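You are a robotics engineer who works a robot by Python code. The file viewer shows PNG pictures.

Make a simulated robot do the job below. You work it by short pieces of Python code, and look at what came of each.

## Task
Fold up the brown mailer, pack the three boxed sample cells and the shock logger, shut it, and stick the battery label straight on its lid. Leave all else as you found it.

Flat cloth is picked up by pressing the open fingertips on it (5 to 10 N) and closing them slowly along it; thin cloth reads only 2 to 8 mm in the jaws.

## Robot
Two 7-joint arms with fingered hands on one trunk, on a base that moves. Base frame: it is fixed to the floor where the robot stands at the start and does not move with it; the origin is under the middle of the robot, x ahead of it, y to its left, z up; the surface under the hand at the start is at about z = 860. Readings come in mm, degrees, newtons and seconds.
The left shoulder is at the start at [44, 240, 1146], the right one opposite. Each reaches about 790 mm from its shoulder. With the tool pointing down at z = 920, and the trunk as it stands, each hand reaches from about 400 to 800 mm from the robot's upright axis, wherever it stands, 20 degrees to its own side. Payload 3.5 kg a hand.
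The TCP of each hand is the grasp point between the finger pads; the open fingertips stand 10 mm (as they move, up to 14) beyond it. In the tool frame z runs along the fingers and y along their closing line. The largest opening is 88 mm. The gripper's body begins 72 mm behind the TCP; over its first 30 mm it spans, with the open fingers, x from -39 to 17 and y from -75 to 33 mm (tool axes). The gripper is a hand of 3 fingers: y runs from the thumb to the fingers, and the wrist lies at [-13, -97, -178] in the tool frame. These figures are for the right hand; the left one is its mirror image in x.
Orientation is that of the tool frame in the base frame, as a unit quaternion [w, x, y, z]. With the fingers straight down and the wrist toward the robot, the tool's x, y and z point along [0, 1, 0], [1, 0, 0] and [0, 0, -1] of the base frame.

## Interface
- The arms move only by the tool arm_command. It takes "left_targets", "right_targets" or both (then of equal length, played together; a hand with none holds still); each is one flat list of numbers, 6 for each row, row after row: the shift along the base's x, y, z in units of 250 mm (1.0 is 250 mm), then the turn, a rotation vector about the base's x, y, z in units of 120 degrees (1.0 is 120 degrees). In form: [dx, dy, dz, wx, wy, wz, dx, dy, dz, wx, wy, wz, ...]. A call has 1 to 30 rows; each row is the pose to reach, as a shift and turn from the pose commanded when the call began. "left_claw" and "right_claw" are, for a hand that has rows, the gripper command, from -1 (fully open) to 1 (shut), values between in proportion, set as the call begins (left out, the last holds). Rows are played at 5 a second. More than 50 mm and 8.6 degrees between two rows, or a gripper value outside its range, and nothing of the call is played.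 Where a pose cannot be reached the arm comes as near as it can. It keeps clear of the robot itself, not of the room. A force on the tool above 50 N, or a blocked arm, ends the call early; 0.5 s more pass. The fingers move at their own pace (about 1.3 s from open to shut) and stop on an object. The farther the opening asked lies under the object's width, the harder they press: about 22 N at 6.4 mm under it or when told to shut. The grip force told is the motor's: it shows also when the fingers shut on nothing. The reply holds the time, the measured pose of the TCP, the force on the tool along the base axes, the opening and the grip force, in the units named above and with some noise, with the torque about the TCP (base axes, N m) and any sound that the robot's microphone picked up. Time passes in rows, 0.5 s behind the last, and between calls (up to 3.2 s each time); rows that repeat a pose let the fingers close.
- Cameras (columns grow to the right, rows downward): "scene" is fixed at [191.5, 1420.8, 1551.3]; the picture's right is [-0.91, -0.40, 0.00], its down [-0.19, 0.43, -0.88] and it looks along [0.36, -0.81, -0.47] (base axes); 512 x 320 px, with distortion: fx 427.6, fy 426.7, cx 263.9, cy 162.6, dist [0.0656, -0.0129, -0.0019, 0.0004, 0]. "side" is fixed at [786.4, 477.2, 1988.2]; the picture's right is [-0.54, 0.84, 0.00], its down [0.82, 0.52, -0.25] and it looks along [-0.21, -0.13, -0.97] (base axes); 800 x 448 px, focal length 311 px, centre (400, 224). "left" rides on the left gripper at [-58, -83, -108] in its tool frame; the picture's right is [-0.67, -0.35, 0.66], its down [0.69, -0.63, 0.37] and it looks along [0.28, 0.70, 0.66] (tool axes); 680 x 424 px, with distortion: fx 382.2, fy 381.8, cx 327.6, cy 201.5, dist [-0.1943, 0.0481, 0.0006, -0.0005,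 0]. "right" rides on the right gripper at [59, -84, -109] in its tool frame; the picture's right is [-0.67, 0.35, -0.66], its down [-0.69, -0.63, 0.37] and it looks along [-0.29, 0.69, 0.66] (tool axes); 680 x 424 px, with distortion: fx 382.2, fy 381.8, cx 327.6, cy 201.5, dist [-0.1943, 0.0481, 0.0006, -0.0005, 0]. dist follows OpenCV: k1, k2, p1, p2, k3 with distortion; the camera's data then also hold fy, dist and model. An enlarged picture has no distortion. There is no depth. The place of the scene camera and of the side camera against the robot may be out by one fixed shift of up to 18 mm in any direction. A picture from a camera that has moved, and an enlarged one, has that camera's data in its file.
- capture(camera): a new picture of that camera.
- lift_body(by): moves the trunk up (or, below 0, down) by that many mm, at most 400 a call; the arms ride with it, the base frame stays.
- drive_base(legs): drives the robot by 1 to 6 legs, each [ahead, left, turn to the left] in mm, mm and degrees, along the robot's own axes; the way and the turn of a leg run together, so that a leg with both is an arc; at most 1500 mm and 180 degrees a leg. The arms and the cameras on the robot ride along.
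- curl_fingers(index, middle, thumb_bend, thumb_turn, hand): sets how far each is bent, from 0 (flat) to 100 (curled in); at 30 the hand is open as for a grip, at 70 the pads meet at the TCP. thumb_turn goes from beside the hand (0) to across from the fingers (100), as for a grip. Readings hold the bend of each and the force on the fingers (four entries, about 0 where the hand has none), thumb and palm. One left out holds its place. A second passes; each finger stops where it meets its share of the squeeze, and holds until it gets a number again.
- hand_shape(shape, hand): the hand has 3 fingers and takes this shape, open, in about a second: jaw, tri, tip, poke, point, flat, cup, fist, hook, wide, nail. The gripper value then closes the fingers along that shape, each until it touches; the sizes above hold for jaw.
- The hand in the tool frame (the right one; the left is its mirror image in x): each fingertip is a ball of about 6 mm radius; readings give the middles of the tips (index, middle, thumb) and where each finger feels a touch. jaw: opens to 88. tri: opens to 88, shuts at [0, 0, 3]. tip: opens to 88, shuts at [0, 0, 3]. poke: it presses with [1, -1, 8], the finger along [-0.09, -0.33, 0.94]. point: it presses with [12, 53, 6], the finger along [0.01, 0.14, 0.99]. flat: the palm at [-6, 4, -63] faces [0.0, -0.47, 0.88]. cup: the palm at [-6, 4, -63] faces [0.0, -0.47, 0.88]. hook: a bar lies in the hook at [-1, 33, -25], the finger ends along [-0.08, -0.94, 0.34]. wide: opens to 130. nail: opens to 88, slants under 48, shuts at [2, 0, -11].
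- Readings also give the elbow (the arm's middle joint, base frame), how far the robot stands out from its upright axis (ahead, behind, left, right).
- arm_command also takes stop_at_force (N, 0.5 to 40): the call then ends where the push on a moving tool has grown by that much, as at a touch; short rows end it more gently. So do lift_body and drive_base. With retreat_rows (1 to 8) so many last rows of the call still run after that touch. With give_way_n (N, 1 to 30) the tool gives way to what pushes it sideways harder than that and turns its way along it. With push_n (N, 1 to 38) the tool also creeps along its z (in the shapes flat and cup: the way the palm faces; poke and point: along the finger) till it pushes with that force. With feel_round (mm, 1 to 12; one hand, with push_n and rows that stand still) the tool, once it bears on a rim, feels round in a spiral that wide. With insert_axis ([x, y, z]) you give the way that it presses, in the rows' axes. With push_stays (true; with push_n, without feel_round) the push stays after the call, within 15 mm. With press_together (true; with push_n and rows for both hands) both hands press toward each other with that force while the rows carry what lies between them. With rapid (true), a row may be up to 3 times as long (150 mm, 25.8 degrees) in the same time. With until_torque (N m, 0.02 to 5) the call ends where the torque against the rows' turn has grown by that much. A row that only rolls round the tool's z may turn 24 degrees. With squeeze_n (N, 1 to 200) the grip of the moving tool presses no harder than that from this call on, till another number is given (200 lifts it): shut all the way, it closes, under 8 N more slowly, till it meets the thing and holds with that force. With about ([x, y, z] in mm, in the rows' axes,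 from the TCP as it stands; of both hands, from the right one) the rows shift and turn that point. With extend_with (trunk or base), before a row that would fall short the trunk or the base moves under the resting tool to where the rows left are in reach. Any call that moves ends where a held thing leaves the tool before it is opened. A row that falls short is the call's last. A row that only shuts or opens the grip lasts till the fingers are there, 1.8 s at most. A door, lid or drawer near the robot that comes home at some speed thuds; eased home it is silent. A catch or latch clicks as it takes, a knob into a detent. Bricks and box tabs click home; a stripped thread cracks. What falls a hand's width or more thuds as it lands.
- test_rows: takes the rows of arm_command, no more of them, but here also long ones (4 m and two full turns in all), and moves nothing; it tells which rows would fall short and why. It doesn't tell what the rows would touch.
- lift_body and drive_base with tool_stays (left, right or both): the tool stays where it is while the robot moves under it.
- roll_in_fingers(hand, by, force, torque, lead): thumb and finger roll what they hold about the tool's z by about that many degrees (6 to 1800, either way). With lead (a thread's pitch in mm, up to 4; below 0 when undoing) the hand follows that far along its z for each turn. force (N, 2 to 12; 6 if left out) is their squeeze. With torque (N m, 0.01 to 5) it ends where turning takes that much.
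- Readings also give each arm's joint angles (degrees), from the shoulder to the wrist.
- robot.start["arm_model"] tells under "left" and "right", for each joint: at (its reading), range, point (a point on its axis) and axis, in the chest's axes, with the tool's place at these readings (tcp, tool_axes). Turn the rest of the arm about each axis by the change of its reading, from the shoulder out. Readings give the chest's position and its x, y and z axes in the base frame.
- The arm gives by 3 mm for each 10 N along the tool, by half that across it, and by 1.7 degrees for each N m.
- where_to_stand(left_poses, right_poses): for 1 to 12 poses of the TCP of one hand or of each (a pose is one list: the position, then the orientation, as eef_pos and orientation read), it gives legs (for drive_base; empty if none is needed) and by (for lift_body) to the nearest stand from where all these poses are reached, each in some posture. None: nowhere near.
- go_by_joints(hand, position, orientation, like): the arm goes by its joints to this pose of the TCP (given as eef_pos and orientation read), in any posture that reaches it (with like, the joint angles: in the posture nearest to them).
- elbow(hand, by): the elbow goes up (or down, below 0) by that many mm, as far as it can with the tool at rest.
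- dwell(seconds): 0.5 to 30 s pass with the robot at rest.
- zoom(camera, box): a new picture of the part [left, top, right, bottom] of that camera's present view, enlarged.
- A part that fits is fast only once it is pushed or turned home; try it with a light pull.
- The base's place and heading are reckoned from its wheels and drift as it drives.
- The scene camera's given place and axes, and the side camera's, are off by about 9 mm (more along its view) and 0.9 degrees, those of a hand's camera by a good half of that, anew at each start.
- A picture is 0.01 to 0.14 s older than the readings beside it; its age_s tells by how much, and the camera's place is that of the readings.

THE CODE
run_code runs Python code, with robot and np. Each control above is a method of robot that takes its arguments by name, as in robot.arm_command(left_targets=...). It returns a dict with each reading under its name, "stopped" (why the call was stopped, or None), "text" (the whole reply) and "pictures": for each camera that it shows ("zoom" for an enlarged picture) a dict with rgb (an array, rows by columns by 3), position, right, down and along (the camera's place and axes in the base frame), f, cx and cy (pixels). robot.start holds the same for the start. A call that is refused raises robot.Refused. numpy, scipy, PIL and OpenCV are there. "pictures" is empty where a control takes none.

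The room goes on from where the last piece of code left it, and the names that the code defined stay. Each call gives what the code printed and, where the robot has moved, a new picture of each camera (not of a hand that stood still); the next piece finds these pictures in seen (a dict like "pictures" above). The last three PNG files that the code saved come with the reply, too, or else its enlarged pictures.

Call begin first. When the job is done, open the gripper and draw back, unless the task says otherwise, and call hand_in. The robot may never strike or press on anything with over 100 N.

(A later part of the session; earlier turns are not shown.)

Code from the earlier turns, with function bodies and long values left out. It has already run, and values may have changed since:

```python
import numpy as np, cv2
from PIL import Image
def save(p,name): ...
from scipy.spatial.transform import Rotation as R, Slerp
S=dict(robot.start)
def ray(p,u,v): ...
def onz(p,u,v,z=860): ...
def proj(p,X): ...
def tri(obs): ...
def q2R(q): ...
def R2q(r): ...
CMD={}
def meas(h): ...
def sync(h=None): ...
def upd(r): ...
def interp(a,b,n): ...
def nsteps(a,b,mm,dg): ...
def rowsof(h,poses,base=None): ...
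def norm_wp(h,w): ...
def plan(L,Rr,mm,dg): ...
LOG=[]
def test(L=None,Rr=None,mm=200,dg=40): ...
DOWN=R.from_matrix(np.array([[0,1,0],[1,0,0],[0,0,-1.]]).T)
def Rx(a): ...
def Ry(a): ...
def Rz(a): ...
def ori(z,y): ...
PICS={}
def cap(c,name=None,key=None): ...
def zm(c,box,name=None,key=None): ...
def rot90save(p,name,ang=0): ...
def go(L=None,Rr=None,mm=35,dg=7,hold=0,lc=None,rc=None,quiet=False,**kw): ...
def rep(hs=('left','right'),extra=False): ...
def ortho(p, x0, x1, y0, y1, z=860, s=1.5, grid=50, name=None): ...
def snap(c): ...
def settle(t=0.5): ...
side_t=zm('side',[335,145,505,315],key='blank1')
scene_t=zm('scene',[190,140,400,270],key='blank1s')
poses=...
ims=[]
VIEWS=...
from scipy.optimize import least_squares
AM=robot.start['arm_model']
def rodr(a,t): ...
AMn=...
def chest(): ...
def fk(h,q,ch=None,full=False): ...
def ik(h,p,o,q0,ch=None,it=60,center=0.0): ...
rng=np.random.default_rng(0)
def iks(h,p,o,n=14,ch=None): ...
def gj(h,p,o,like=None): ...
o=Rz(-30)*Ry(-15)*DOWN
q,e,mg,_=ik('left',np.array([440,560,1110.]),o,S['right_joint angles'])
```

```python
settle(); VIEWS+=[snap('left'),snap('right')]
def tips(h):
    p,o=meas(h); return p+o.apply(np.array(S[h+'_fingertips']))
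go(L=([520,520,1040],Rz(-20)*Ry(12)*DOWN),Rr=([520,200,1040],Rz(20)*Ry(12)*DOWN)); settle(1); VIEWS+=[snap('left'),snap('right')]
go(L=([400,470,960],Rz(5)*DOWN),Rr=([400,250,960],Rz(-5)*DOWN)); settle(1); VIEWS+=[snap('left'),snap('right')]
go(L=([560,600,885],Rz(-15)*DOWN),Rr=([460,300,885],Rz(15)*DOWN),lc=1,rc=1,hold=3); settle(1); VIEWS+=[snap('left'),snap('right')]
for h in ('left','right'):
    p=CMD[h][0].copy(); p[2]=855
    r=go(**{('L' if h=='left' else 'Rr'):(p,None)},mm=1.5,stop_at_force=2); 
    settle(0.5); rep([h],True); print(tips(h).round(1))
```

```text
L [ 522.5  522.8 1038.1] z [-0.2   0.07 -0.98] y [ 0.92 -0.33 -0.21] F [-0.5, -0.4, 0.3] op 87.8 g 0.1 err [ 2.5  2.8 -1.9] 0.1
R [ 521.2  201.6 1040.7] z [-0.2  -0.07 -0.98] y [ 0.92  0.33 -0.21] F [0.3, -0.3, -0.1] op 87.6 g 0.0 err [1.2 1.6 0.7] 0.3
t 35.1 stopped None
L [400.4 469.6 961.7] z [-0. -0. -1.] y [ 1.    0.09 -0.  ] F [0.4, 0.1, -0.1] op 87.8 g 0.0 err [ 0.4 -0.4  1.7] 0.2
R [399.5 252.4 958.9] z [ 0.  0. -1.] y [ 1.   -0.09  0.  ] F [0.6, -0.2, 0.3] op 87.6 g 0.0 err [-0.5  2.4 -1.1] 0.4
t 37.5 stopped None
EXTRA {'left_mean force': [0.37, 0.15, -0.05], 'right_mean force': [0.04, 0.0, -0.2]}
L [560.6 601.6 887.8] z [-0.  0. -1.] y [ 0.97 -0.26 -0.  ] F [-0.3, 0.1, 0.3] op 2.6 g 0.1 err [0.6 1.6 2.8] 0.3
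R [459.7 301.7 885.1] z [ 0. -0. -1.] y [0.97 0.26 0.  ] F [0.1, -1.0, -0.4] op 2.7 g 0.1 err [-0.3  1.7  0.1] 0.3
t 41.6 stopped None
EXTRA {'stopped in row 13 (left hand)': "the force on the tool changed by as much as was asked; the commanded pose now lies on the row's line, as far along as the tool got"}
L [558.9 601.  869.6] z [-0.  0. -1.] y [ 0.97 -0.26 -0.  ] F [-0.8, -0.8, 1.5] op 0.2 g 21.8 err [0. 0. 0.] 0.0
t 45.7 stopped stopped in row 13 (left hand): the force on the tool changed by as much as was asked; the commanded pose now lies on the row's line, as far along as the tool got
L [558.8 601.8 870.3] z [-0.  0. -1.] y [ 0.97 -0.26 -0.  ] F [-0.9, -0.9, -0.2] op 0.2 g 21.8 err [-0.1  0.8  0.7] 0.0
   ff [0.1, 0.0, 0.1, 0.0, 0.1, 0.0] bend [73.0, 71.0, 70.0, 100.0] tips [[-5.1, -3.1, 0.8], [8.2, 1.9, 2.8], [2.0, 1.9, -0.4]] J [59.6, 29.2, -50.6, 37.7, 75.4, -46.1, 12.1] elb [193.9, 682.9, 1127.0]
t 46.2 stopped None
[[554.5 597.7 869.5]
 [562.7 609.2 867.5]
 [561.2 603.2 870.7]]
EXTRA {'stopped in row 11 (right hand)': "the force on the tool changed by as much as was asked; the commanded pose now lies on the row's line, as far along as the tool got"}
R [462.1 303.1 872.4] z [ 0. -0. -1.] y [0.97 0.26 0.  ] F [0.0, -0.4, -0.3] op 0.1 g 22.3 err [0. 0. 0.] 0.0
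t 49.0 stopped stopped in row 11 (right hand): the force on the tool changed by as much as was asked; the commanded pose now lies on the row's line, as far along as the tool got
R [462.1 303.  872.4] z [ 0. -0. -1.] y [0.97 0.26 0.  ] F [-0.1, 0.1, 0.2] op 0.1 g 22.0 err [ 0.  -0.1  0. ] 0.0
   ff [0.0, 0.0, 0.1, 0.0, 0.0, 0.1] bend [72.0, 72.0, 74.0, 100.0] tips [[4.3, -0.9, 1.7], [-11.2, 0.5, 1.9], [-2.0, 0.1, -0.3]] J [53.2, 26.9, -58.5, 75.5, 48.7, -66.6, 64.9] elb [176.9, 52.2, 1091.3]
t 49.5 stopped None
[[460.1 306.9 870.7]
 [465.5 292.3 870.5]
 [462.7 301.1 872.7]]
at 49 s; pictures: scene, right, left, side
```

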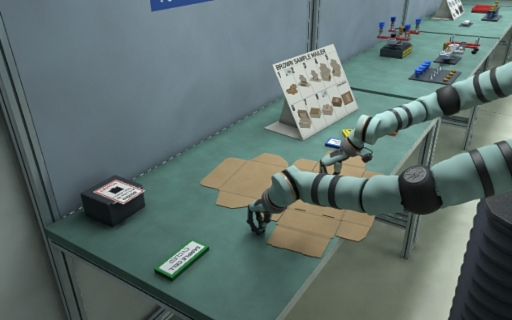

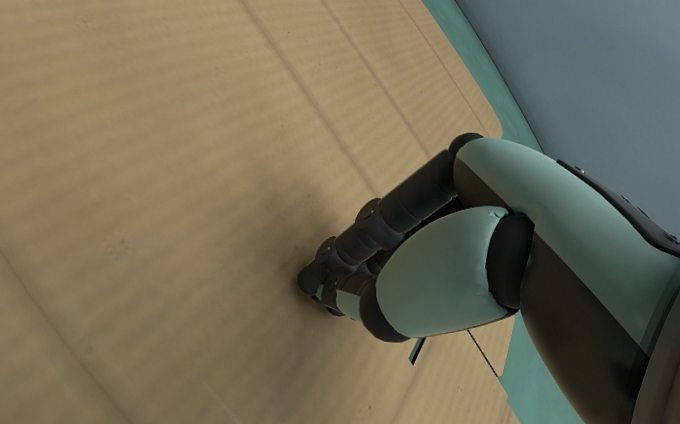

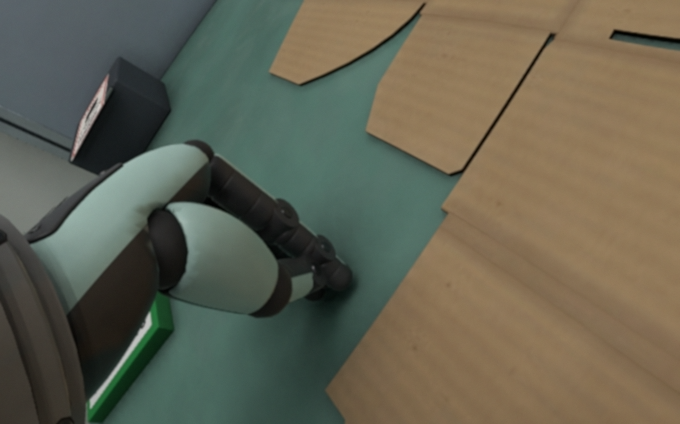

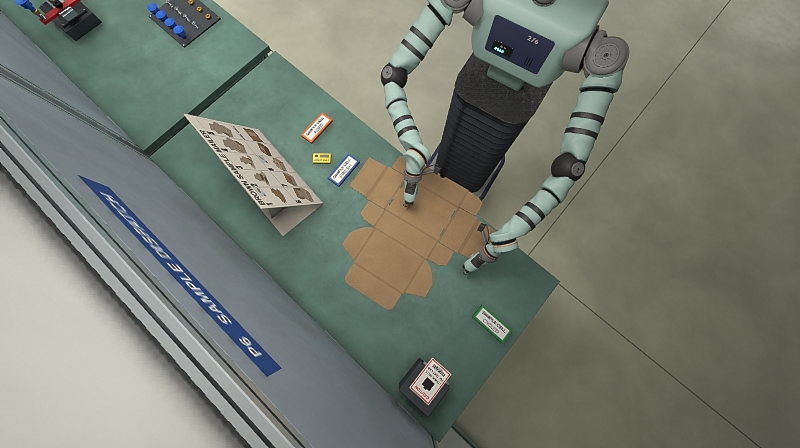

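```python
go(L=([480,600,1000],None),Rr=([440,200,1000],None),lc=-1,rc=-1)
ZT=861.;ZB=864.
feats=[(376,642),(516,643),(524,558),(370,557),(391,470),(422,470),(472,471),(503,471),(393,247),(424,247),(474,247),(505,247),(380,74),(522,75),(527,161),(372,159),(585,546),(598,523),(588,174),(601,198),(720,539),(724,183),(671,539),(675,183),(750,467),(752,256),(606,470),(607,250),(525,477),(528,243),(369,476),(371,243),(298,357),(308,544),(312,171),(364,544),(530,545),(532,174),(366,173),(822,455),(824,269)]
def feat_img(p,s=2):
    im=ortho(p,240,870,20,700,z=ZB,s=s,grid=0).astype(np.float32)
    g=im[...,0]-0.6*im[...,1]
    return cv2.GaussianBlur(g,(0,0),1.2),im.sum(2)>0
T,_=feat_img(side_t)
OBS=[]
def px(x,y,s=2): return (700-y)*s-.5,(870-x)*s-.5
allv=VIEWS+[dict(scene_t,cam='scene')]
for vi,v in enumerate(allv):
    I,ok=feat_img(v); ms=[]
    for fi,(x,y) in enumerate(feats):
        u,w=[int(round(a)) for a in px(x,y)]; r=26; sr=44
        if min(u,w)-r-sr<0 or w+r+sr>=I.shape[0] or u+r+sr>=I.shape[1]: continue
        if np.linalg.norm(np.array([x,y,ZB])-v['position'])>520 and v['cam']!='scene': continue
        t=T[w-r:w+r+1,u-r:u+r+1]; c=cv2.matchTemplate(I[w-r-sr:w+r+sr+1,u-r-sr:u+r+sr+1],t,cv2.TM_CCOEFF_NORMED)
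        _,mx,_,(a,b)=cv2.minMaxLoc(c)
        if mx<0.85 or a in(0,2*sr) or b in (0,2*sr): continue
        if not ok[w+b-sr-r:w+b-sr+r,u+a-sr-r:u+a-sr+r].all(): continue
        da=0.5*(c[b,a-1]-c[b,a+1])/(c[b,a-1]-2*mx+c[b,a+1]); db=0.5*(c[b-1,a]-c[b+1,a])/(c[b-1,a]-2*mx+c[b+1,a])
        X=np.array([x-(b+db-sr)/2,y-(a+da-sr)/2,ZB]); uv=proj(v,X)[0]
        OBS.append((vi,fi,uv)); ms.append(X[:2]-[x,y])
    print(vi,v['cam'],len(ms),np.median(ms,0).round(1) if ms else None)
allv.append(dict(side_t,cam='side'))
for fi,(x,y) in enumerate(feats): OBS.append((len(allv)-1,fi,proj(side_t,[x,y,ZB])[0]))
def corr(p,c):
    # c: shift (cam axes) and rotvec deg (cam axes)
    A=np.stack([p['right'],p['down'],p['along']],1); B=A@R.from_rotvec(np.radians(c[3:])).as_matrix()
    q=dict(p); q['position']=np.array(p['position'])+A@c[:3]; q['right'],q['down'],q['along']=B.T; return q
names=['left','right','side','scene']
def res(x):
    C={n:x[6*i:6*i+6] for i,n in enumerate(names)}; F=np.c_[x[24:].reshape(-1,2),np.full(len(feats),ZB)]; out=[]
    for vi,v in enumerate(allv):
        ob=[o for o in OBS if o[0]==vi]
        if not ob: continue
        q=corr(v,C[v['cam']]); e=proj(q,F[[o[1] for o in ob]])-np.array([o[2] for o in ob])
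        out.append(e.ravel()/(1.2 if v['cam']!='side' else 0.7))
    for n in names: out.append(C[n]/(np.array([4,4,4,.5,.5,.5]) if n in('left','right') else np.array([14,14,14,.9,.9,.9])))
    return np.concatenate(out)
sol=least_squares(res,np.r_[np.zeros(24),np.array(feats,float).ravel()],loss='soft_l1')
CAL={n:sol.x[6*i:6*i+6] for i,n in enumerate(names)}
print({k:v.round(2) for k,v in CAL.items()}, np.median(np.abs(sol.fun)))
FE=sol.x[24:].reshape(-1,2)
print([(f,tuple(g.round(1))) for f,g in zip(feats,FE.tolist() and FE)][:14])
ortho(corr(side_t,CAL['side']),270,860,40,680,z=ZB,s=2,name='a.png')
```

```text
L [ 480.2  601.9 1001.8] z [-0.  0. -1.] y [ 0.97 -0.26 -0.  ] F [1.2, -0.2, -0.2] op 83.2 g 0.0 err [0.2 1.9 1.8] 0.0
R [435.4 200.2 998.9] z [ 0.01  0.   -1.  ] y [0.97 0.26 0.01] F [-0.2, 0.5, 0.3] op 79.7 g 0.1 err [-4.6  0.2 -1.1] 0.1
t 51.5 stopped None
0 left 16 [12.8  0.9]
1 right 16 [  6.3 -11.7]
2 left 17 [16.8 -0.4]
3 right 14 [  7.4 -13.2]
4 left 18 [17.6 -2.5]
5 right 16 [ 10.4 -13.5]
6 left 16 [18.5 -3.5]
7 right 17 [  9.  -14.1]
8 left 19 [17.1 -1. ]
9 right 17 [  7.2 -15.2]
10 left 13 [18.8 -2.3]
11 right 14 [  6.9 -15.6]
12 left 12 [16.4 -1.1]
13 right 12 [  7.9 -13.9]
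14 left 13 [10.2 -1.6]
15 right 12 [  5.9 -10. ]
16 left 9 [14.5  0. ]
17 right 4 [  7.4 -10.5]
18 scene 35 [12.7 -3.3]
{'left': array([  4.37,  -3.44, -12.39,   0.33,  -0.29,  -0.09]), 'right': array([-0.6 , -5.26,  1.91, -0.25,  0.12,  0.54]), 'side': array([-14.66,   1.57,  -6.19,  -0.17,   0.06,   0.56]), 'scene': array([-0.94, -0.51,  0.66,  0.12,  0.18,  0.54])} 0.31868297174756527
[((376, 642), (np.float64(389.7), np.float64(636.3))), ((516, 643), (np.float64(531.0), np.float64(635.3))), ((524, 558), (np.float64(537.8), np.float64(550.7))), ((370, 557), (np.float64(383.4), np.float64(550.9))), ((391, 470), (np.float64(403.2), np.float64(463.7))), ((422, 470), (np.float64(434.2), np.float64(463.5))), ((472, 471), (np.float64(484.5), np.float64(463.8))), ((503, 471), (np.float64(515.5), np.float64(463.5))), ((393, 247), (np.float64(403.4), np.float64(239.7))), ((424, 247), (np.float64(434.3), np.float64(239.3))), ((474, 247), (np.float64(484.4), np.float64(238.7))), ((505, 247), (np.float64(515.4), np.float64(238.3))), ((380, 74), (np.float64(388.6), np.float64(66.1))), ((522, 75), (np.float64(531.2), np.float64(66.4)))]
at 52 s; pictures: scene, right, left, side, a.png
```

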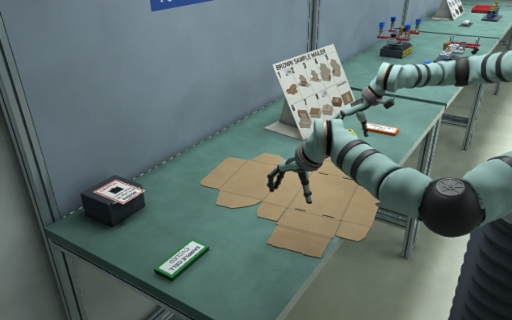

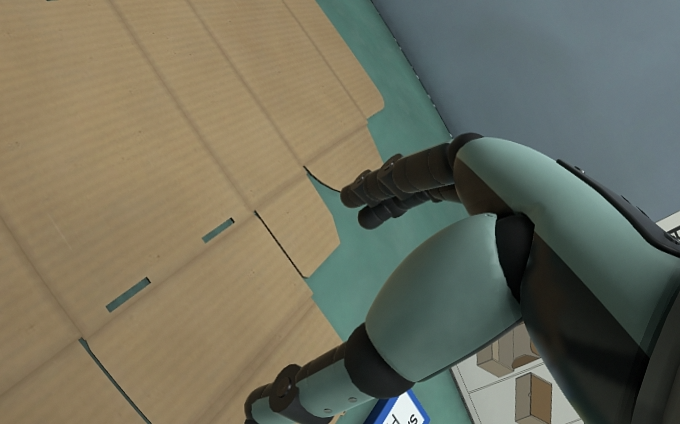

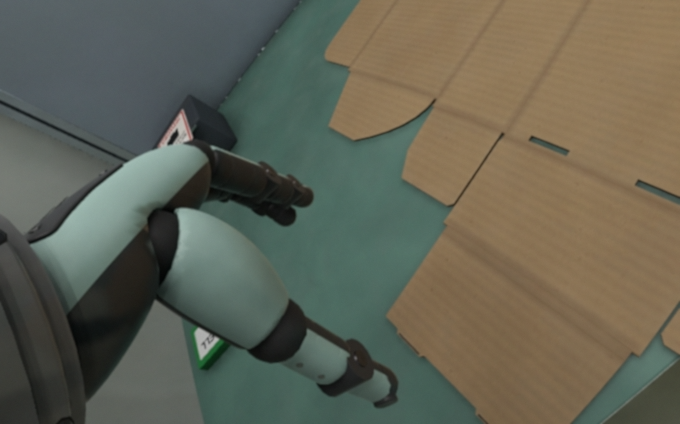

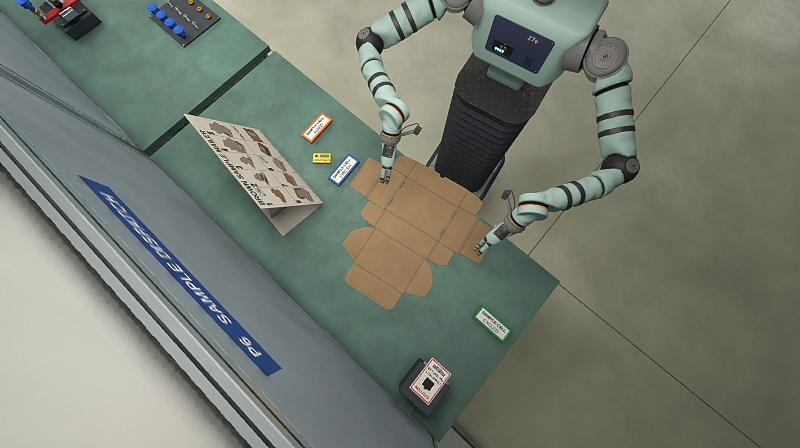

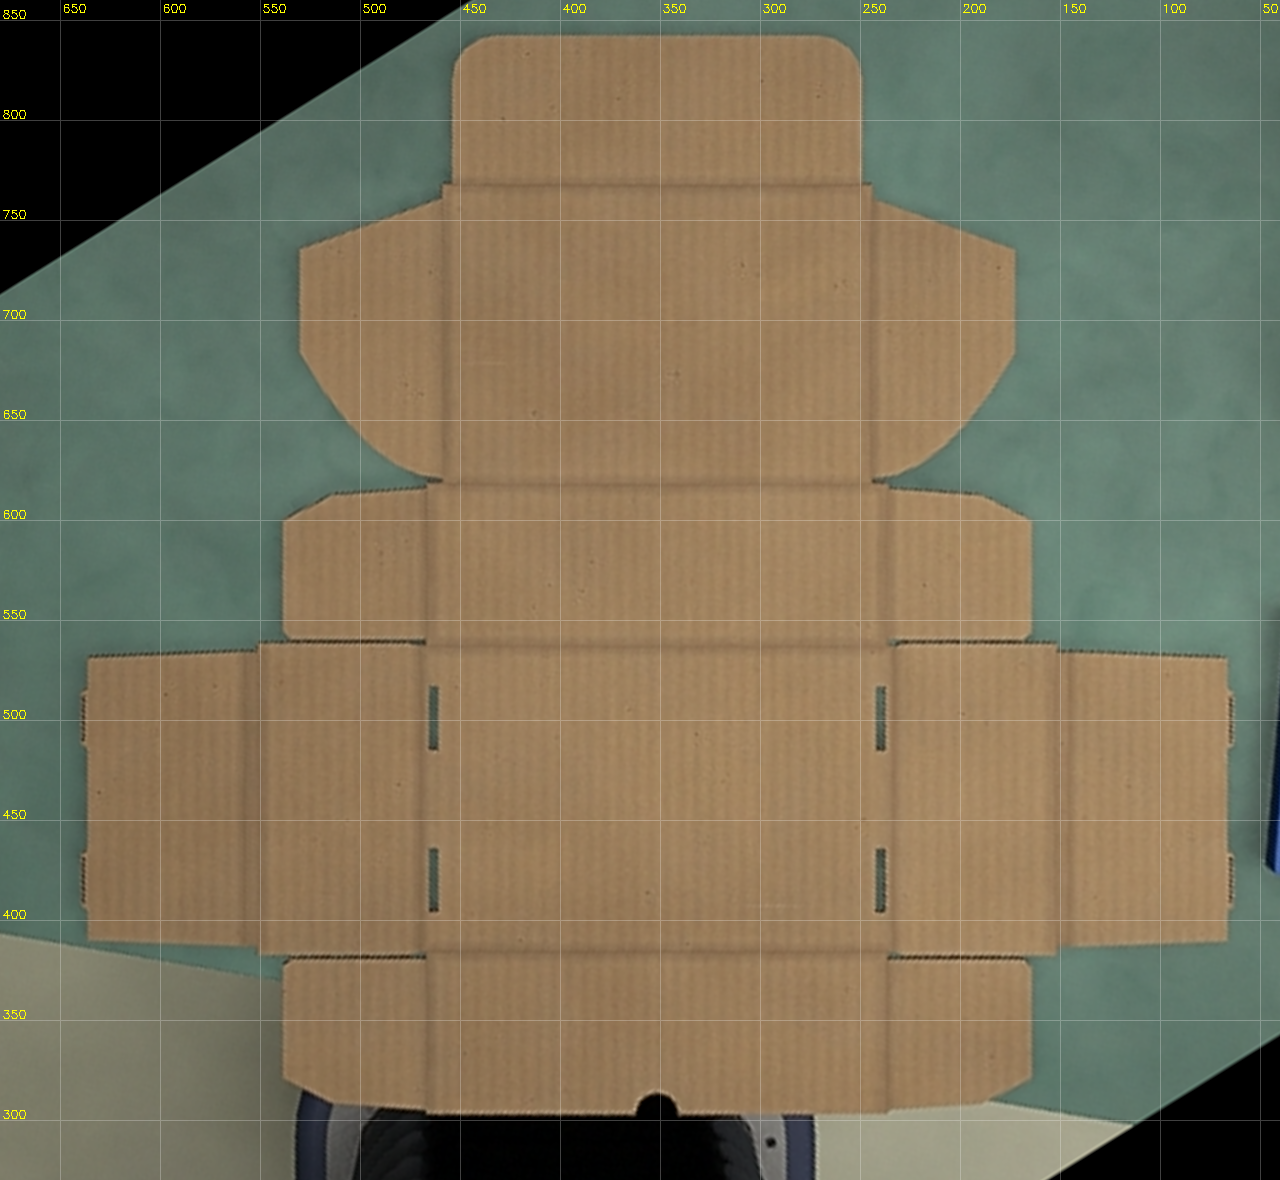

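```python
def C(p,cam): return corr(p,CAL[cam])
def zoomat(cam,X,half,name=None):
    p0=C(cap(cam),cam); u,v=proj(p0,X)[0]; d=np.linalg.norm(np.array(X)-p0['position']); r=half*p0['f']/d
    H,W=p0['rgb'].shape[:2]; rx=max(r,r*W/H*0.999) ; ry=rx*H/W
    b=[max(0,u-rx),max(0,v-ry),min(W,u+rx),min(H,v+ry)]
    p=C(zm(cam,b),cam); p['cam']=cam
    if name: save(p,name)
    return p
def planeview(p,O,ex,ey,xr,yr,s=2,grid=20,pts=()):
    W=int((xr[1]-xr[0])*s);H=int((yr[1]-yr[0])*s)
    A,B=np.meshgrid(xr[0]+(np.arange(W)+.5)/s,yr[0]+(np.arange(H)+.5)/s)
    P=O+A.ravel()[:,None]*ex+B.ravel()[:,None]*ey
    uv=proj(p,P).astype(np.float32)
    im=np.ascontiguousarray(cv2.remap(np.asarray(p['rgb']).astype(np.uint8),uv[:,0].reshape(H,W),uv[:,1].reshape(H,W),cv2.INTER_CUBIC))
    im=(255*(im/255.)**0.7).astype(np.uint8); ov=im.copy()
    for a in np.arange(np.ceil(xr[0]/grid)*grid,xr[1],grid):
        u=int((a-xr[0])*s); cv2.line(ov,(u,0),(u,H),(255,255,255),1); cv2.putText(im,'%d'%a,(u+1,10),0,0.3,(255,255,0),1)
    for b in np.arange(np.ceil(yr[0]/grid)*grid,yr[1],grid):
        v=int((b-yr[0])*s); cv2.line(ov,(0,v),(W,v),(255,255,255),1); cv2.putText(im,'%d'%b,(1,v-1),0,0.3,(255,255,0),1)
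    im=cv2.addWeighted(im,0.8,ov,0.2,0)
    for a,b in pts: cv2.circle(im,(int((a-xr[0])*s),int((b-yr[0])*s)),int(6*s),(255,0,0),1)
    return im
def shape(h,s): return upd(robot.hand_shape(shape=s,hand=h))
def curl(h,**k): return upd(robot.curl_fingers(hand=h,**k))
# left hand's tool x toward the scene camera
Pl=np.array([430,700,1050.]); d=np.array([191.5,1420.8,1551.3])-Pl; d/=np.linalg.norm(d)
o=Rz(15)*Rx(25)*Ry(-20)*DOWN
print(o.as_matrix()[:,0],d)
go(L=(Pl,o))
def tv(label):
    p,o=meas('left'); M=o.as_matrix()
    z=zoomat('scene',p-M[:,2]*60,130)
    im=planeview(z,p,M[:,1],M[:,2],(-110,110),(-150,30),s=2,pts=[t[1:] for t in S['left_fingertips']])
    cv2.putText(im,label,(300,30),0,0.6,(255,255,255),2); print(label,S['left_bend'],S['left_fingertips'],S['left_opening'])
    return im
ims=[]
ims.append(tv('jaw'))
go(L=(None,None),lc=0.8,hold=6,quiet=True); ims.append(tv('jaw.8'))
shape('left','nail'); ims.append(tv('nail'))
go(L=(None,None),lc=0.4,hold=6,quiet=True); ims.append(tv('nail.4'))
for s_ in ('flat','point','poke','hook','wide'):
    shape('left',s_); ims.append(tv(s_))
Image.fromarray(np.vstack([np.hstack(ims[i:i+3]) for i in (0,3,6)])).save('a.png')
```

```text
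[-0.23456972  0.8754261   0.42261826] [-0.26214544  0.79226178  0.55100004]
L [ 432.4  701.2 1051.9] z [ 0.23  0.47 -0.85] y [0.95 0.1  0.31] F [0.3, 0.4, -0.6] op 83.2 g 0.0 err [2.4 1.2 1.9] 0.1
t 55.9 stopped None
jaw [30.0, 30.0, 34.0, 97.0] [[-5.0, 48.9, 2.3], [8.7, 49.9, 3.0], [-0.2, -49.5, 1.7]] 83.2
EXTRA {'left_mean force': [-0.04, 0.01, 0.12], 'right_mean force': [0.06, 0.01, 0.07]}
jaw.8 [66.0, 66.0, 66.0, 100.0] [[-5.3, 9.5, 3.7], [9.3, 10.3, 3.2], [-0.2, -10.4, 2.3]] 8.8
nail [32.0, 91.0, 32.0, 97.0] [[-1.2, 46.5, 3.3], [8.3, -3.7, -36.5], [0.2, -48.9, 2.2]] 83.0
EXTRA {'left_mean force': [-0.01, 0.01, -0.01], 'right_mean force': [0.14, 0.15, -0.09]}
nail.4 [70.0, 93.0, 50.0, 100.0] [[-2.3, 19.6, -10.7], [7.8, -2.4, -39.5], [-1.1, -20.2, -12.1]] 26.2
flat [5.0, 5.0, 35.0, 23.0] [[-9.0, 76.4, -16.9], [8.7, 83.3, -10.4], [-41.3, 42.9, -38.7]] 80.7
point [26.0, 97.0, 94.0, 59.0] [[-12.0, 56.2, -2.2], [7.8, -5.1, -44.9], [-15.0, 27.8, -22.3]] 0.0
poke [65.0, 91.0, 100.0, 94.0] [[-0.5, 6.8, 4.1], [8.2, -3.1, -37.1], [-8.5, 1.3, -33.3]] 0.0
hook [55.0, 48.0, 74.0, 16.0] [[-6.6, 29.4, -12.1], [9.2, 34.0, -7.0], [-39.5, 42.3, -35.9]] 40.0
wide [15.0, 18.0, 0.0, 78.0] [[-4.4, 69.0, -11.5], [9.1, 67.5, -10.3], [-7.0, -63.7, -6.6]] 108.9
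at 72 s; pictures: scene, left, side, a.png
```

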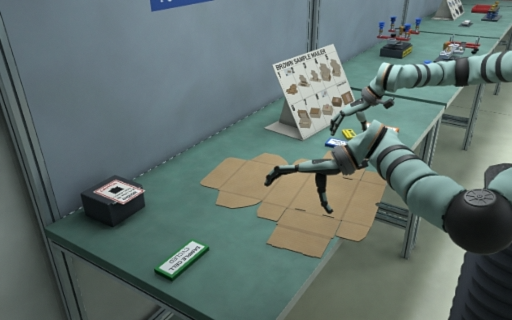

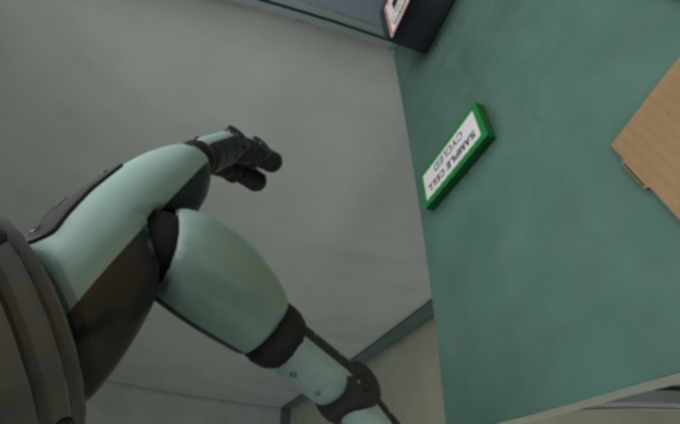

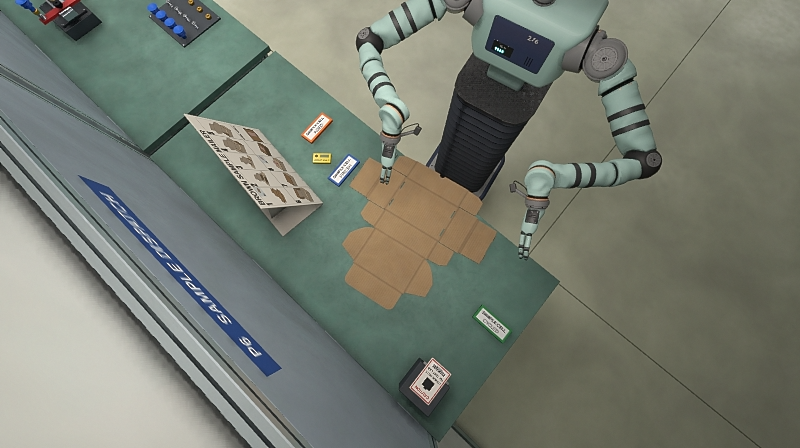

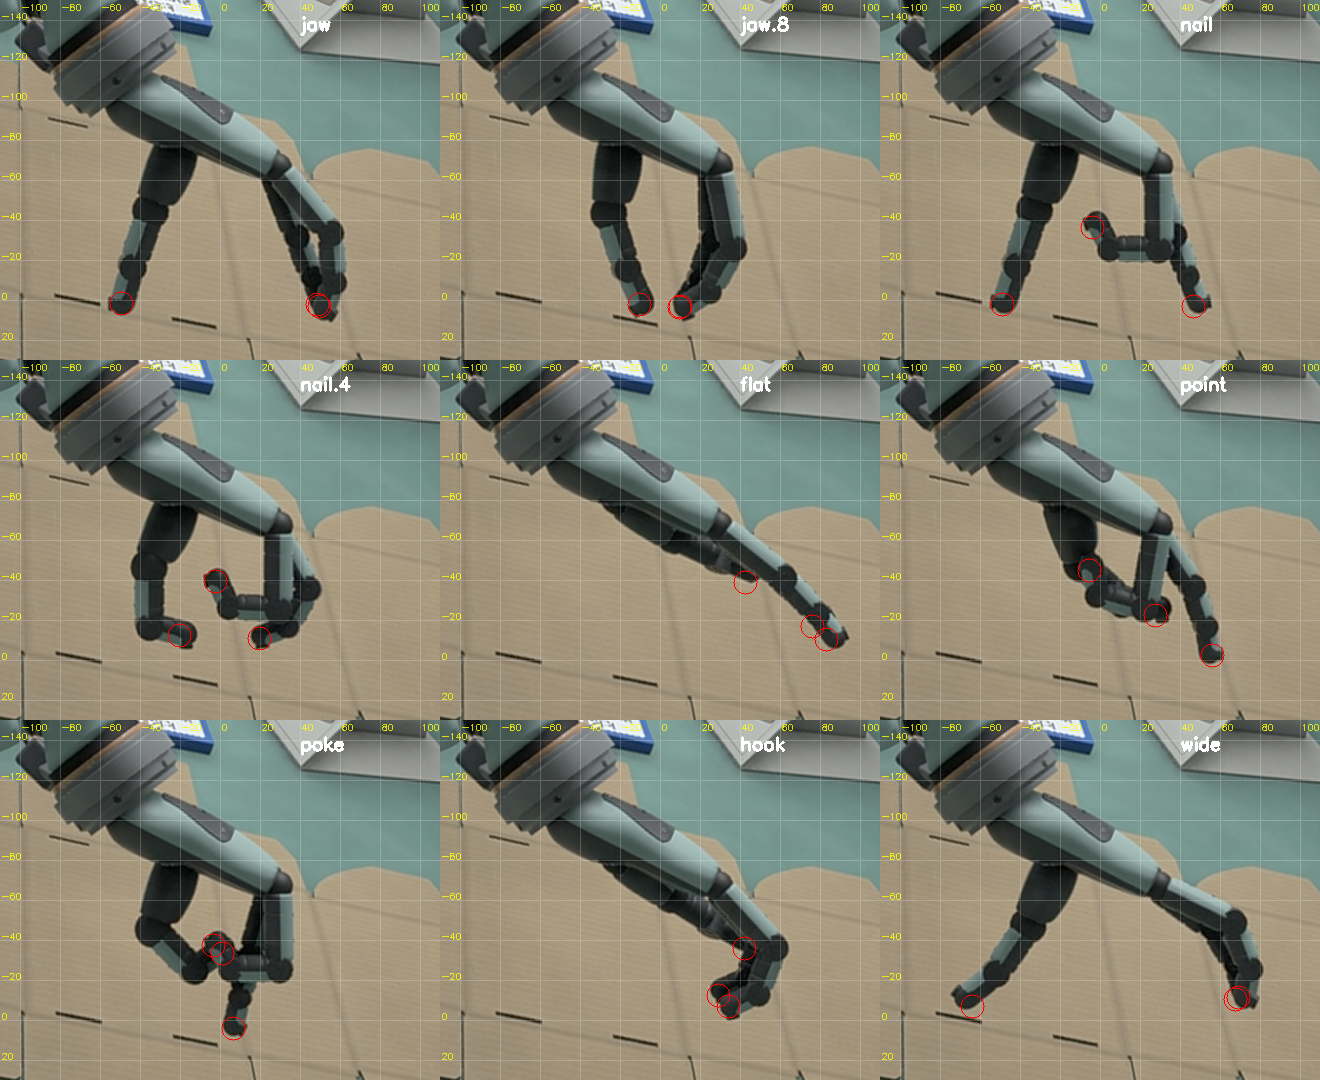

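```python
def mir(P): return [(a,-b) for a,b in P]
PAN={'base':(None,None,None,[(-76,-118.5),(-76,118.5),(76,118.5),(76,-118.5)]),
 'F':('base',(-76,0),(-1,0),[(-76,115),(-157,115),(-157,10),(-147,0),(-157,-10),(-157,-115),(-76,-115)]),
 'B':('base',(76,0),(1,0),[(76,115),(157.5,115),(157.5,-115),(76,-115)]),
 'Lid':('B',(157.5,0),(1,0),[(157.5,107.5),(307.5,107.5),(307.5,-107.5),(157.5,-107.5)]),
 'T':('Lid',(307.5,0),(1,0),[(307.5,102),(362,102),(376,96),(382,82),(382,-82),(376,-96),(362,-102),(307.5,-102)])}
for n,par,hp,d,P in [('F','F',115,1,[(-79,115),(-79,187),(-139,187),(-151.5,163),(-155,115)]),
   ('B','B',115,1,[(80,115),(80,187),(139,187),(152.5,162),(156,115)]),
   ('D','Lid',107.5,1,[(160,107.5),(163,124),(174,142),(195,161),(223,179),(275,179),(300,107.5)]),
   ('S','base',118.5,1,[(-78,118.5),(-78,199.5),(78,199.5),(78,118.5)]),
   ('M','S*',199.5,1,[(-74,199.5),(-74,206.5),(74,206.5),(74,199.5)]),
   ('I','M*',206.5,1,[(-74,206.5),(-71,284.5),(-54,284.5),(-53,288),(-28,288),(-27,284.5),(27,284.5),(28,288),(53,288),(54,284.5),(71,284.5),(74,206.5)])]:
    PAN[n+'L']=(par.replace('*','L'),(0,hp),(0,1),P); PAN[n+'R']=(par.replace('*','R'),(0,-hp),(0,-1),mir(P))
BX=dict(x=460.,y=351.5,z=862.5,yaw=0.,roll=0.,pitch=0.,**{k:0. for k in PAN if k!='base'})
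def ptf(name,b=None):
    b=b or BX
    if name=='base': return (Rz(b['yaw'])*Ry(b['pitch'])*Rx(b['roll'])).as_matrix(),np.array([b['x'],b['y'],b['z']])
    par,hp,d,_=PAN[name]; Rm,t=ptf(par,b)
    ax=np.cross([d[0],d[1],0.],[0,0,1.]); Q=rodr(ax,np.radians(b[name])); h=np.array([hp[0],hp[1],0.])
    return Rm@Q,t+Rm@(h-Q@h)
def bp(name,u,v,w=0,b=None,**ov):
    b=dict(b or BX,**ov); Rm,t=ptf(name,b); return Rm@np.array([u,v,w],float)+t
def overlay(p,b=None,name=None,col=(0,255,255),pts=(),only=None):
    im=np.ascontiguousarray(np.asarray(p['rgb']).astype(np.uint8)).copy(); ov=im.copy()
    for n,(par,hp,d,P) in PAN.items():
        if only and n not in only: continue
        Rm,t=ptf(n,b); X=np.c_[np.array(P),np.zeros(len(P))]@Rm.T+t
        for i in range(len(X)):
            seg=np.linspace(X[i],X[(i+1)%len(X)],12); dd=(seg-p['position'])@p['along']; ok=dd>0.55*np.linalg.norm(seg-p['position'],axis=1)
            if ok.sum()<2: continue
            uv=proj(p,seg[ok]); cv2.polylines(ov,[(uv*16).astype(np.int32)],False,col,1,cv2.LINE_AA,4)
    im=cv2.addWeighted(im,0.45,ov,0.55,0)
    for X in pts:
        u,v=proj(p,X)[0]; cv2.circle(im,(int(u),int(v)),3,(255,0,0),1)
    if name: Image.fromarray(im).save(name)
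    return im
def fitb(obs,keys,apply=True,prior=None):
    # obs: (pic,panel,u,v,px,py)
    def f(x):
        b=dict(BX,**dict(zip(keys,x))); return np.concatenate([proj(p,bp(n,u,v,b=b))[0]-[a,c] for p,n,u,v,a,c in obs]+[0.02*(x-x0)])
    x0=np.array([BX[k] for k in keys]); s=least_squares(f,x0)
    print(dict(zip(keys,s.x.round(1).tolist())),'res',s.fun[:2*len(obs)].round(1))
    if apply: BX.update(dict(zip(keys,s.x.tolist())))
def look(ov=True,half=170,X=None,name='a.png',hands=()):
    X=np.array([BX['x']+30,BX['y'],910]) if X is None else np.array(X,float)
    a=zoomat('side',X,half); b=zoomat('scene',X,half); PICS['sd']=a;PICS['sc']=b
    A=overlay(a) if ov else a['rgb']; B=overlay(b) if ov else b['rgb']
    B=cv2.resize(B,(717,448),interpolation=cv2.INTER_CUBIC)
    im=np.hstack([A,B]); Image.fromarray(im).save(name)
def SC(u,v): return ((u-800+.5)/1.4-.5,(v+.5)/1.4-.5)
def tcp_for(o,tipoff,X): return np.array(X,float)-o.apply(tipoff)
shape('left','nail'); go(L=(None,None),lc=0.0,hold=5,quiet=True); rep(['left'],True)
oR=Rz(60)*DOWN
go(Rr=([495,300,900],oR),rc=0.2)
go(Rr=([495,300,877],oR),mm=8)
r=go(Rr=(None,None),hold=5,push_n=8,push_stays=True); rep(['right'],True)
oL=Rz(-10)*Ry(-15)*DOWN
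go(L=[([300,450,960],oL)])
look()
```

```text
EXTRA {'left_mean force': [0.11, -0.12, 0.09], 'right_mean force': [0.09, 0.09, 0.0]}
L [ 432.  702. 1051.] z [ 0.23  0.47 -0.85] y [0.95 0.1  0.31] F [0.0, -0.6, -0.1] op 42.9 g 0.1 err [2. 2. 1.] 0.1
   ff [0.0, 0.1, 0.0, 0.0, 0.0, 0.0] bend [57.0, 93.0, 38.0, 100.0] tips [[0.0, 28.1, -11.4], [8.5, -3.1, -39.0], [-0.4, -29.6, -10.8]] J [50.3, 64.0, -51.8, 113.2, 48.3, -104.7, 91.5] elb [107.3, 837.0, 1183.5]
t 77.3 stopped None
R [492.4 299.  897. ] z [-0.01  0.   -1.  ] y [ 0.5   0.87 -0.  ] F [0.3, 0.0, -0.9] op 34.5 g 0.1 err [-2.6 -1.  -3. ] 0.5
t 79.4 stopped None
R [493.9 298.  874.6] z [-0.01  0.   -1.  ] y [ 0.5   0.87 -0.  ] F [-0.7, 0.8, 0.5] op 34.7 g 0.1 err [-1.1 -2.  -2.4] 0.3
t 80.9 stopped None
EXTRA {'left_mean force': [0.23, -0.09, 0.03], 'right_mean force': [0.61, -0.59, 5.83], 'right_still pressing with': 8, 'right_touch': [[7.5, 23.9, 10.2], [-6.3, 22.2, 10.1], [2.8, -27.9, 10.1]]}
R [493.1 299.6 873.1] z [ 0.  0. -1.] y [0.5  0.86 0.  ] F [2.0, -0.8, 7.4] op 35.2 g 0.0 err [0. 0. 0.] 0.0
t 82.3 stopped None
R [493.1 299.6 873.1] z [ 0.  0. -1.] y [0.5  0.86 0.  ] F [2.0, -0.8, 7.4] op 35.2 g 0.0 err [0. 0. 0.] 0.0
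   ff [5.3, 0.6, 0.0, 0.0, 2.2, 0.0] bend [54.0, 54.0, 53.0, 100.0] tips [[4.7, 23.1, 3.1], [-9.7, 23.2, 2.9], [0.4, -24.9, 1.4]] J [59.5, 20.3, -48.5, 44.4, 95.2, -58.7, -26.0] elb [198.0, 93.9, 1113.7]
t 82.3 stopped None
EXTRA {'right_still pressing with': 8, 'right_touch': [[8.0, 23.9, 9.5], [-6.2, 22.6, 8.9], None]}
L [301.  447.6 958.3] z [ 0.25 -0.05 -0.97] y [ 0.95 -0.17  0.26] F [-0.3, 0.0, 0.6] op 42.9 g 0.2 err [ 1.  -2.4 -1.7] 0.3
t 85.3 stopped None
at 85 s; pictures: scene, right, left, side, a.png
```

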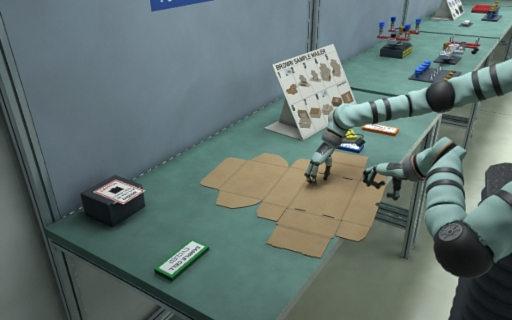

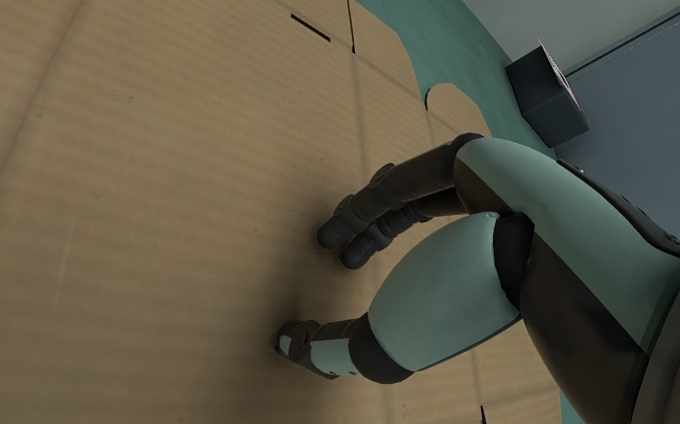

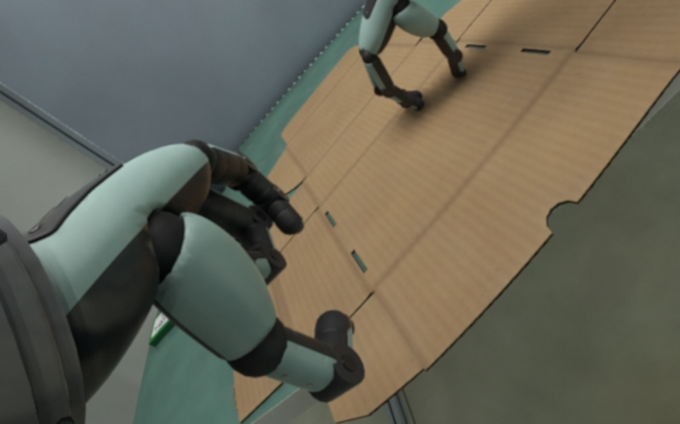

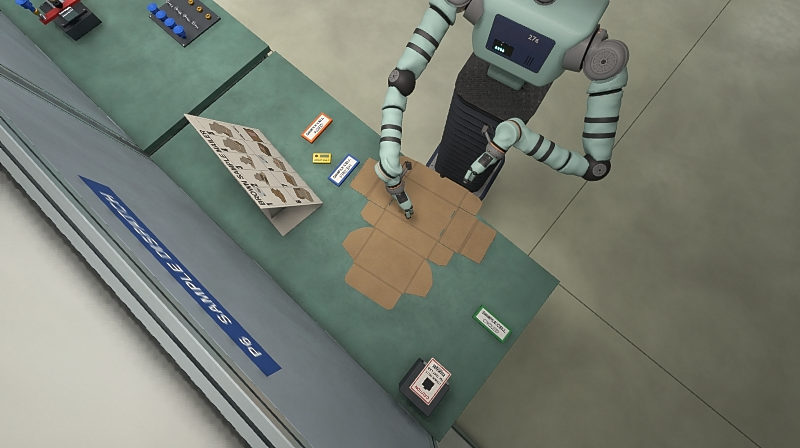

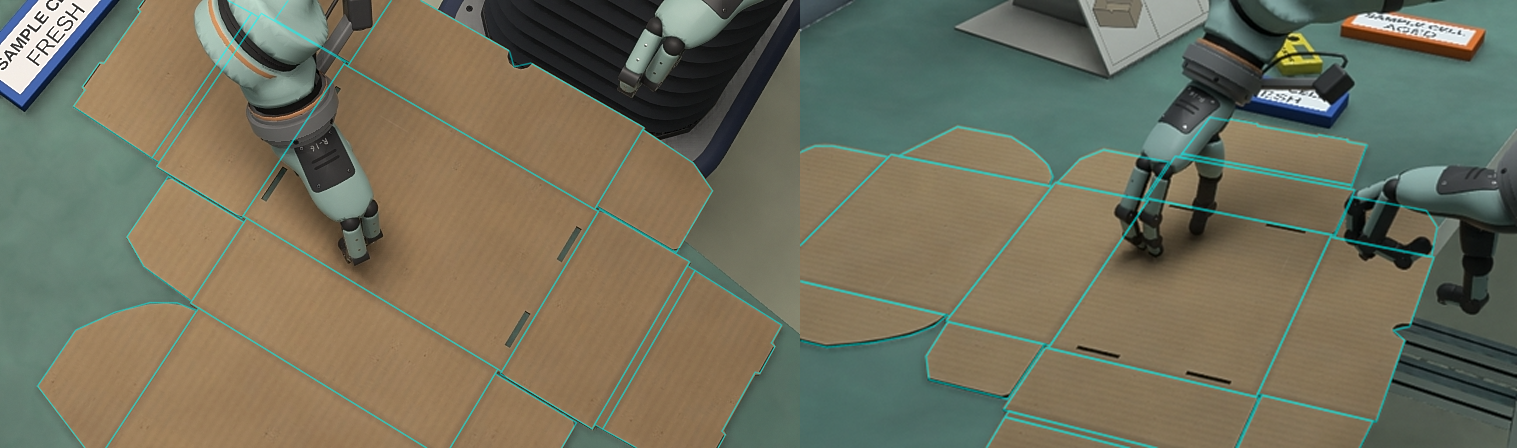

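```python
_go=go
def go(L=None,Rr=None,mm=35,dg=7,hold=0,lc=None,rc=None,quiet=False,**kw):
    P=plan(L,Rr,mm,dg)
    for h in P: P[h]+=[P[h][-1]]*hold
    n=len(next(iter(P.values()))); i=0; r=None
    while i<n:
        j=min(n,i+30); a=dict(kw)
        for h in P: a[h+'_targets']=rowsof(h,P[h][i:j])
        if i==0:
            if lc is not None: a['left_claw']=lc
            if rc is not None: a['right_claw']=rc
        r=upd(robot.arm_command(**a)); LOG.append(r['text'])
        known=set(robot.start.keys())
        ex={k:v for k,v in r.items() if k not in known and not any(w in k for w in('joints allow','mean force','still pressing','_touch','stopped in'))}
        if ex: print('EXTRA',ex)
        short=any('out of reach' in k for k in ex)
        r['short']=short
        if r['stopped'] or short or 'push_n' in kw or 'give_way_n' in kw:
            for h in P: sync(h)
            if r['stopped'] or short: break
        else:
            for h in P: CMD[h]=P[h][j-1]
        i=j
    LAST.clear(); LAST.update(r)
    if not quiet: rep(list(P))
    return r
LAST={}
def rep(hs=('left','right'),extra=False):
    for h in hs:
        p,o=meas(h); M=o.as_matrix()
        print(h[0].upper(),p.round(1),'z',M[:,2].round(2),'F',LAST.get(h+'_mean force',S[h+'_contact_force']),'ff',S[h+'_finger forces'],'op',S[h+'_opening'],'err',(p-CMD[h][0]).round(1), round(np.degrees((o*CMD[h][1].inv()).magnitude()),1),('STOP '+S['stopped'][:60]) if S['stopped'] else '')
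        if extra: print('   g',S[h+'_gripper_force'],'bend',S[h+'_bend'],'tips',tips(h).round(1).tolist(),'J',S[h+'_joint angles'],'touch',LAST.get(h+'_touch'))
def tipoff(h,i): return np.array(S[h+'_fingertips'][i],float)
def G(h,w,**k): return go(**{('L' if h=='left' else 'Rr'):w},**k)
oL=Ry(-25)*DOWN; th=tipoff('left',2)
T_=lambda X,o=None:(tcp_for(o or oL,th,X),o or oL)
go(L=[T_([285,420,900]),T_([285,420,850])],mm=15)
go(L=[T_([311,420,850])],mm=6,hold=2); rep(['left'],True)
arc=lambda a0,a1,r=71,st=6:[T_(bp('F',-76-r,420-BX['y'],-8,F=a)) for a in np.linspace(a0,a1,int(abs(a1-a0)/st)+2)]
for a0,a1 in((0,15),(15,35),(35,60)):
    go(L=arc(a0,a1),hold=4)
BX['F']=60; look(name='a.png',half=130)
go(L=arc(60,20),hold=4)
look(name='b.png',half=130)
```

```text
L [316.  420.4 853.6] z [ 0.42 -0.01 -0.91] F [0.1, -0.7, 0.1] ff [0.1, 0.1, 0.0, 0.1, 0.1, 0.0] op 42.9 err [-0.4  0.   0.9] 0.4 
L [342.9 420.  852.5] z [ 0.42 -0.   -0.91] F [0.08, -0.1, -0.06] ff [0.0, 0.1, 0.1, 0.1, 0.1, 0.1] op 42.9 err [ 0.5 -0.4 -0.2] 0.2 
L [342.9 420.  852.5] z [ 0.42 -0.   -0.91] F [0.08, -0.1, -0.06] ff [0.0, 0.1, 0.1, 0.1, 0.1, 0.1] op 42.9 err [ 0.5 -0.4 -0.2] 0.2 
   g 0.1 bend [57.0, 93.0, 38.0, 100.0] tips [[363.6, 420.0, 874.7], [323.6, 428.6, 886.5], [311.5, 419.7, 849.8]] J [37.6, 28.3, -74.5, 102.1, 4.8, -91.7, 118.4] touch None
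L [345.5 420.3 874.8] z [ 0.42 -0.   -0.91] F [-0.16, -0.18, -2.91] ff [0.1, 0.1, 0.0, 0.0, 2.2, 0.0] op 44.2 err [ 0.8 -0.1 -1.1] 0.1 
L [353.7 420.3 900.1] z [ 0.42 -0.   -0.91] F [-2.72, 2.09, -2.74] ff [0.0, 0.1, 0.0, 0.0, 3.4, 0.0] op 43.8 err [ 1.1 -0.1  0.7] 0.2 
L [373.  421.3 922.6] z [ 0.42 -0.01 -0.91] F [-4.29, 2.75, -2.36] ff [0.0, 0.1, 0.1, 0.1, 4.2, 0.0] op 43.7 err [ 0.   0.9 -0.1] 0.4 
L [347.2 420.  882. ] z [ 0.42  0.   -0.91] F [0.04, -0.41, -1.78] ff [0.1, 0.0, 0.1, 0.0, 2.1, 0.0] op 43.9 err [ 1.3 -0.4  0. ] 0.1
at 99 s; pictures: scene, left, side, a.png, b.png
```

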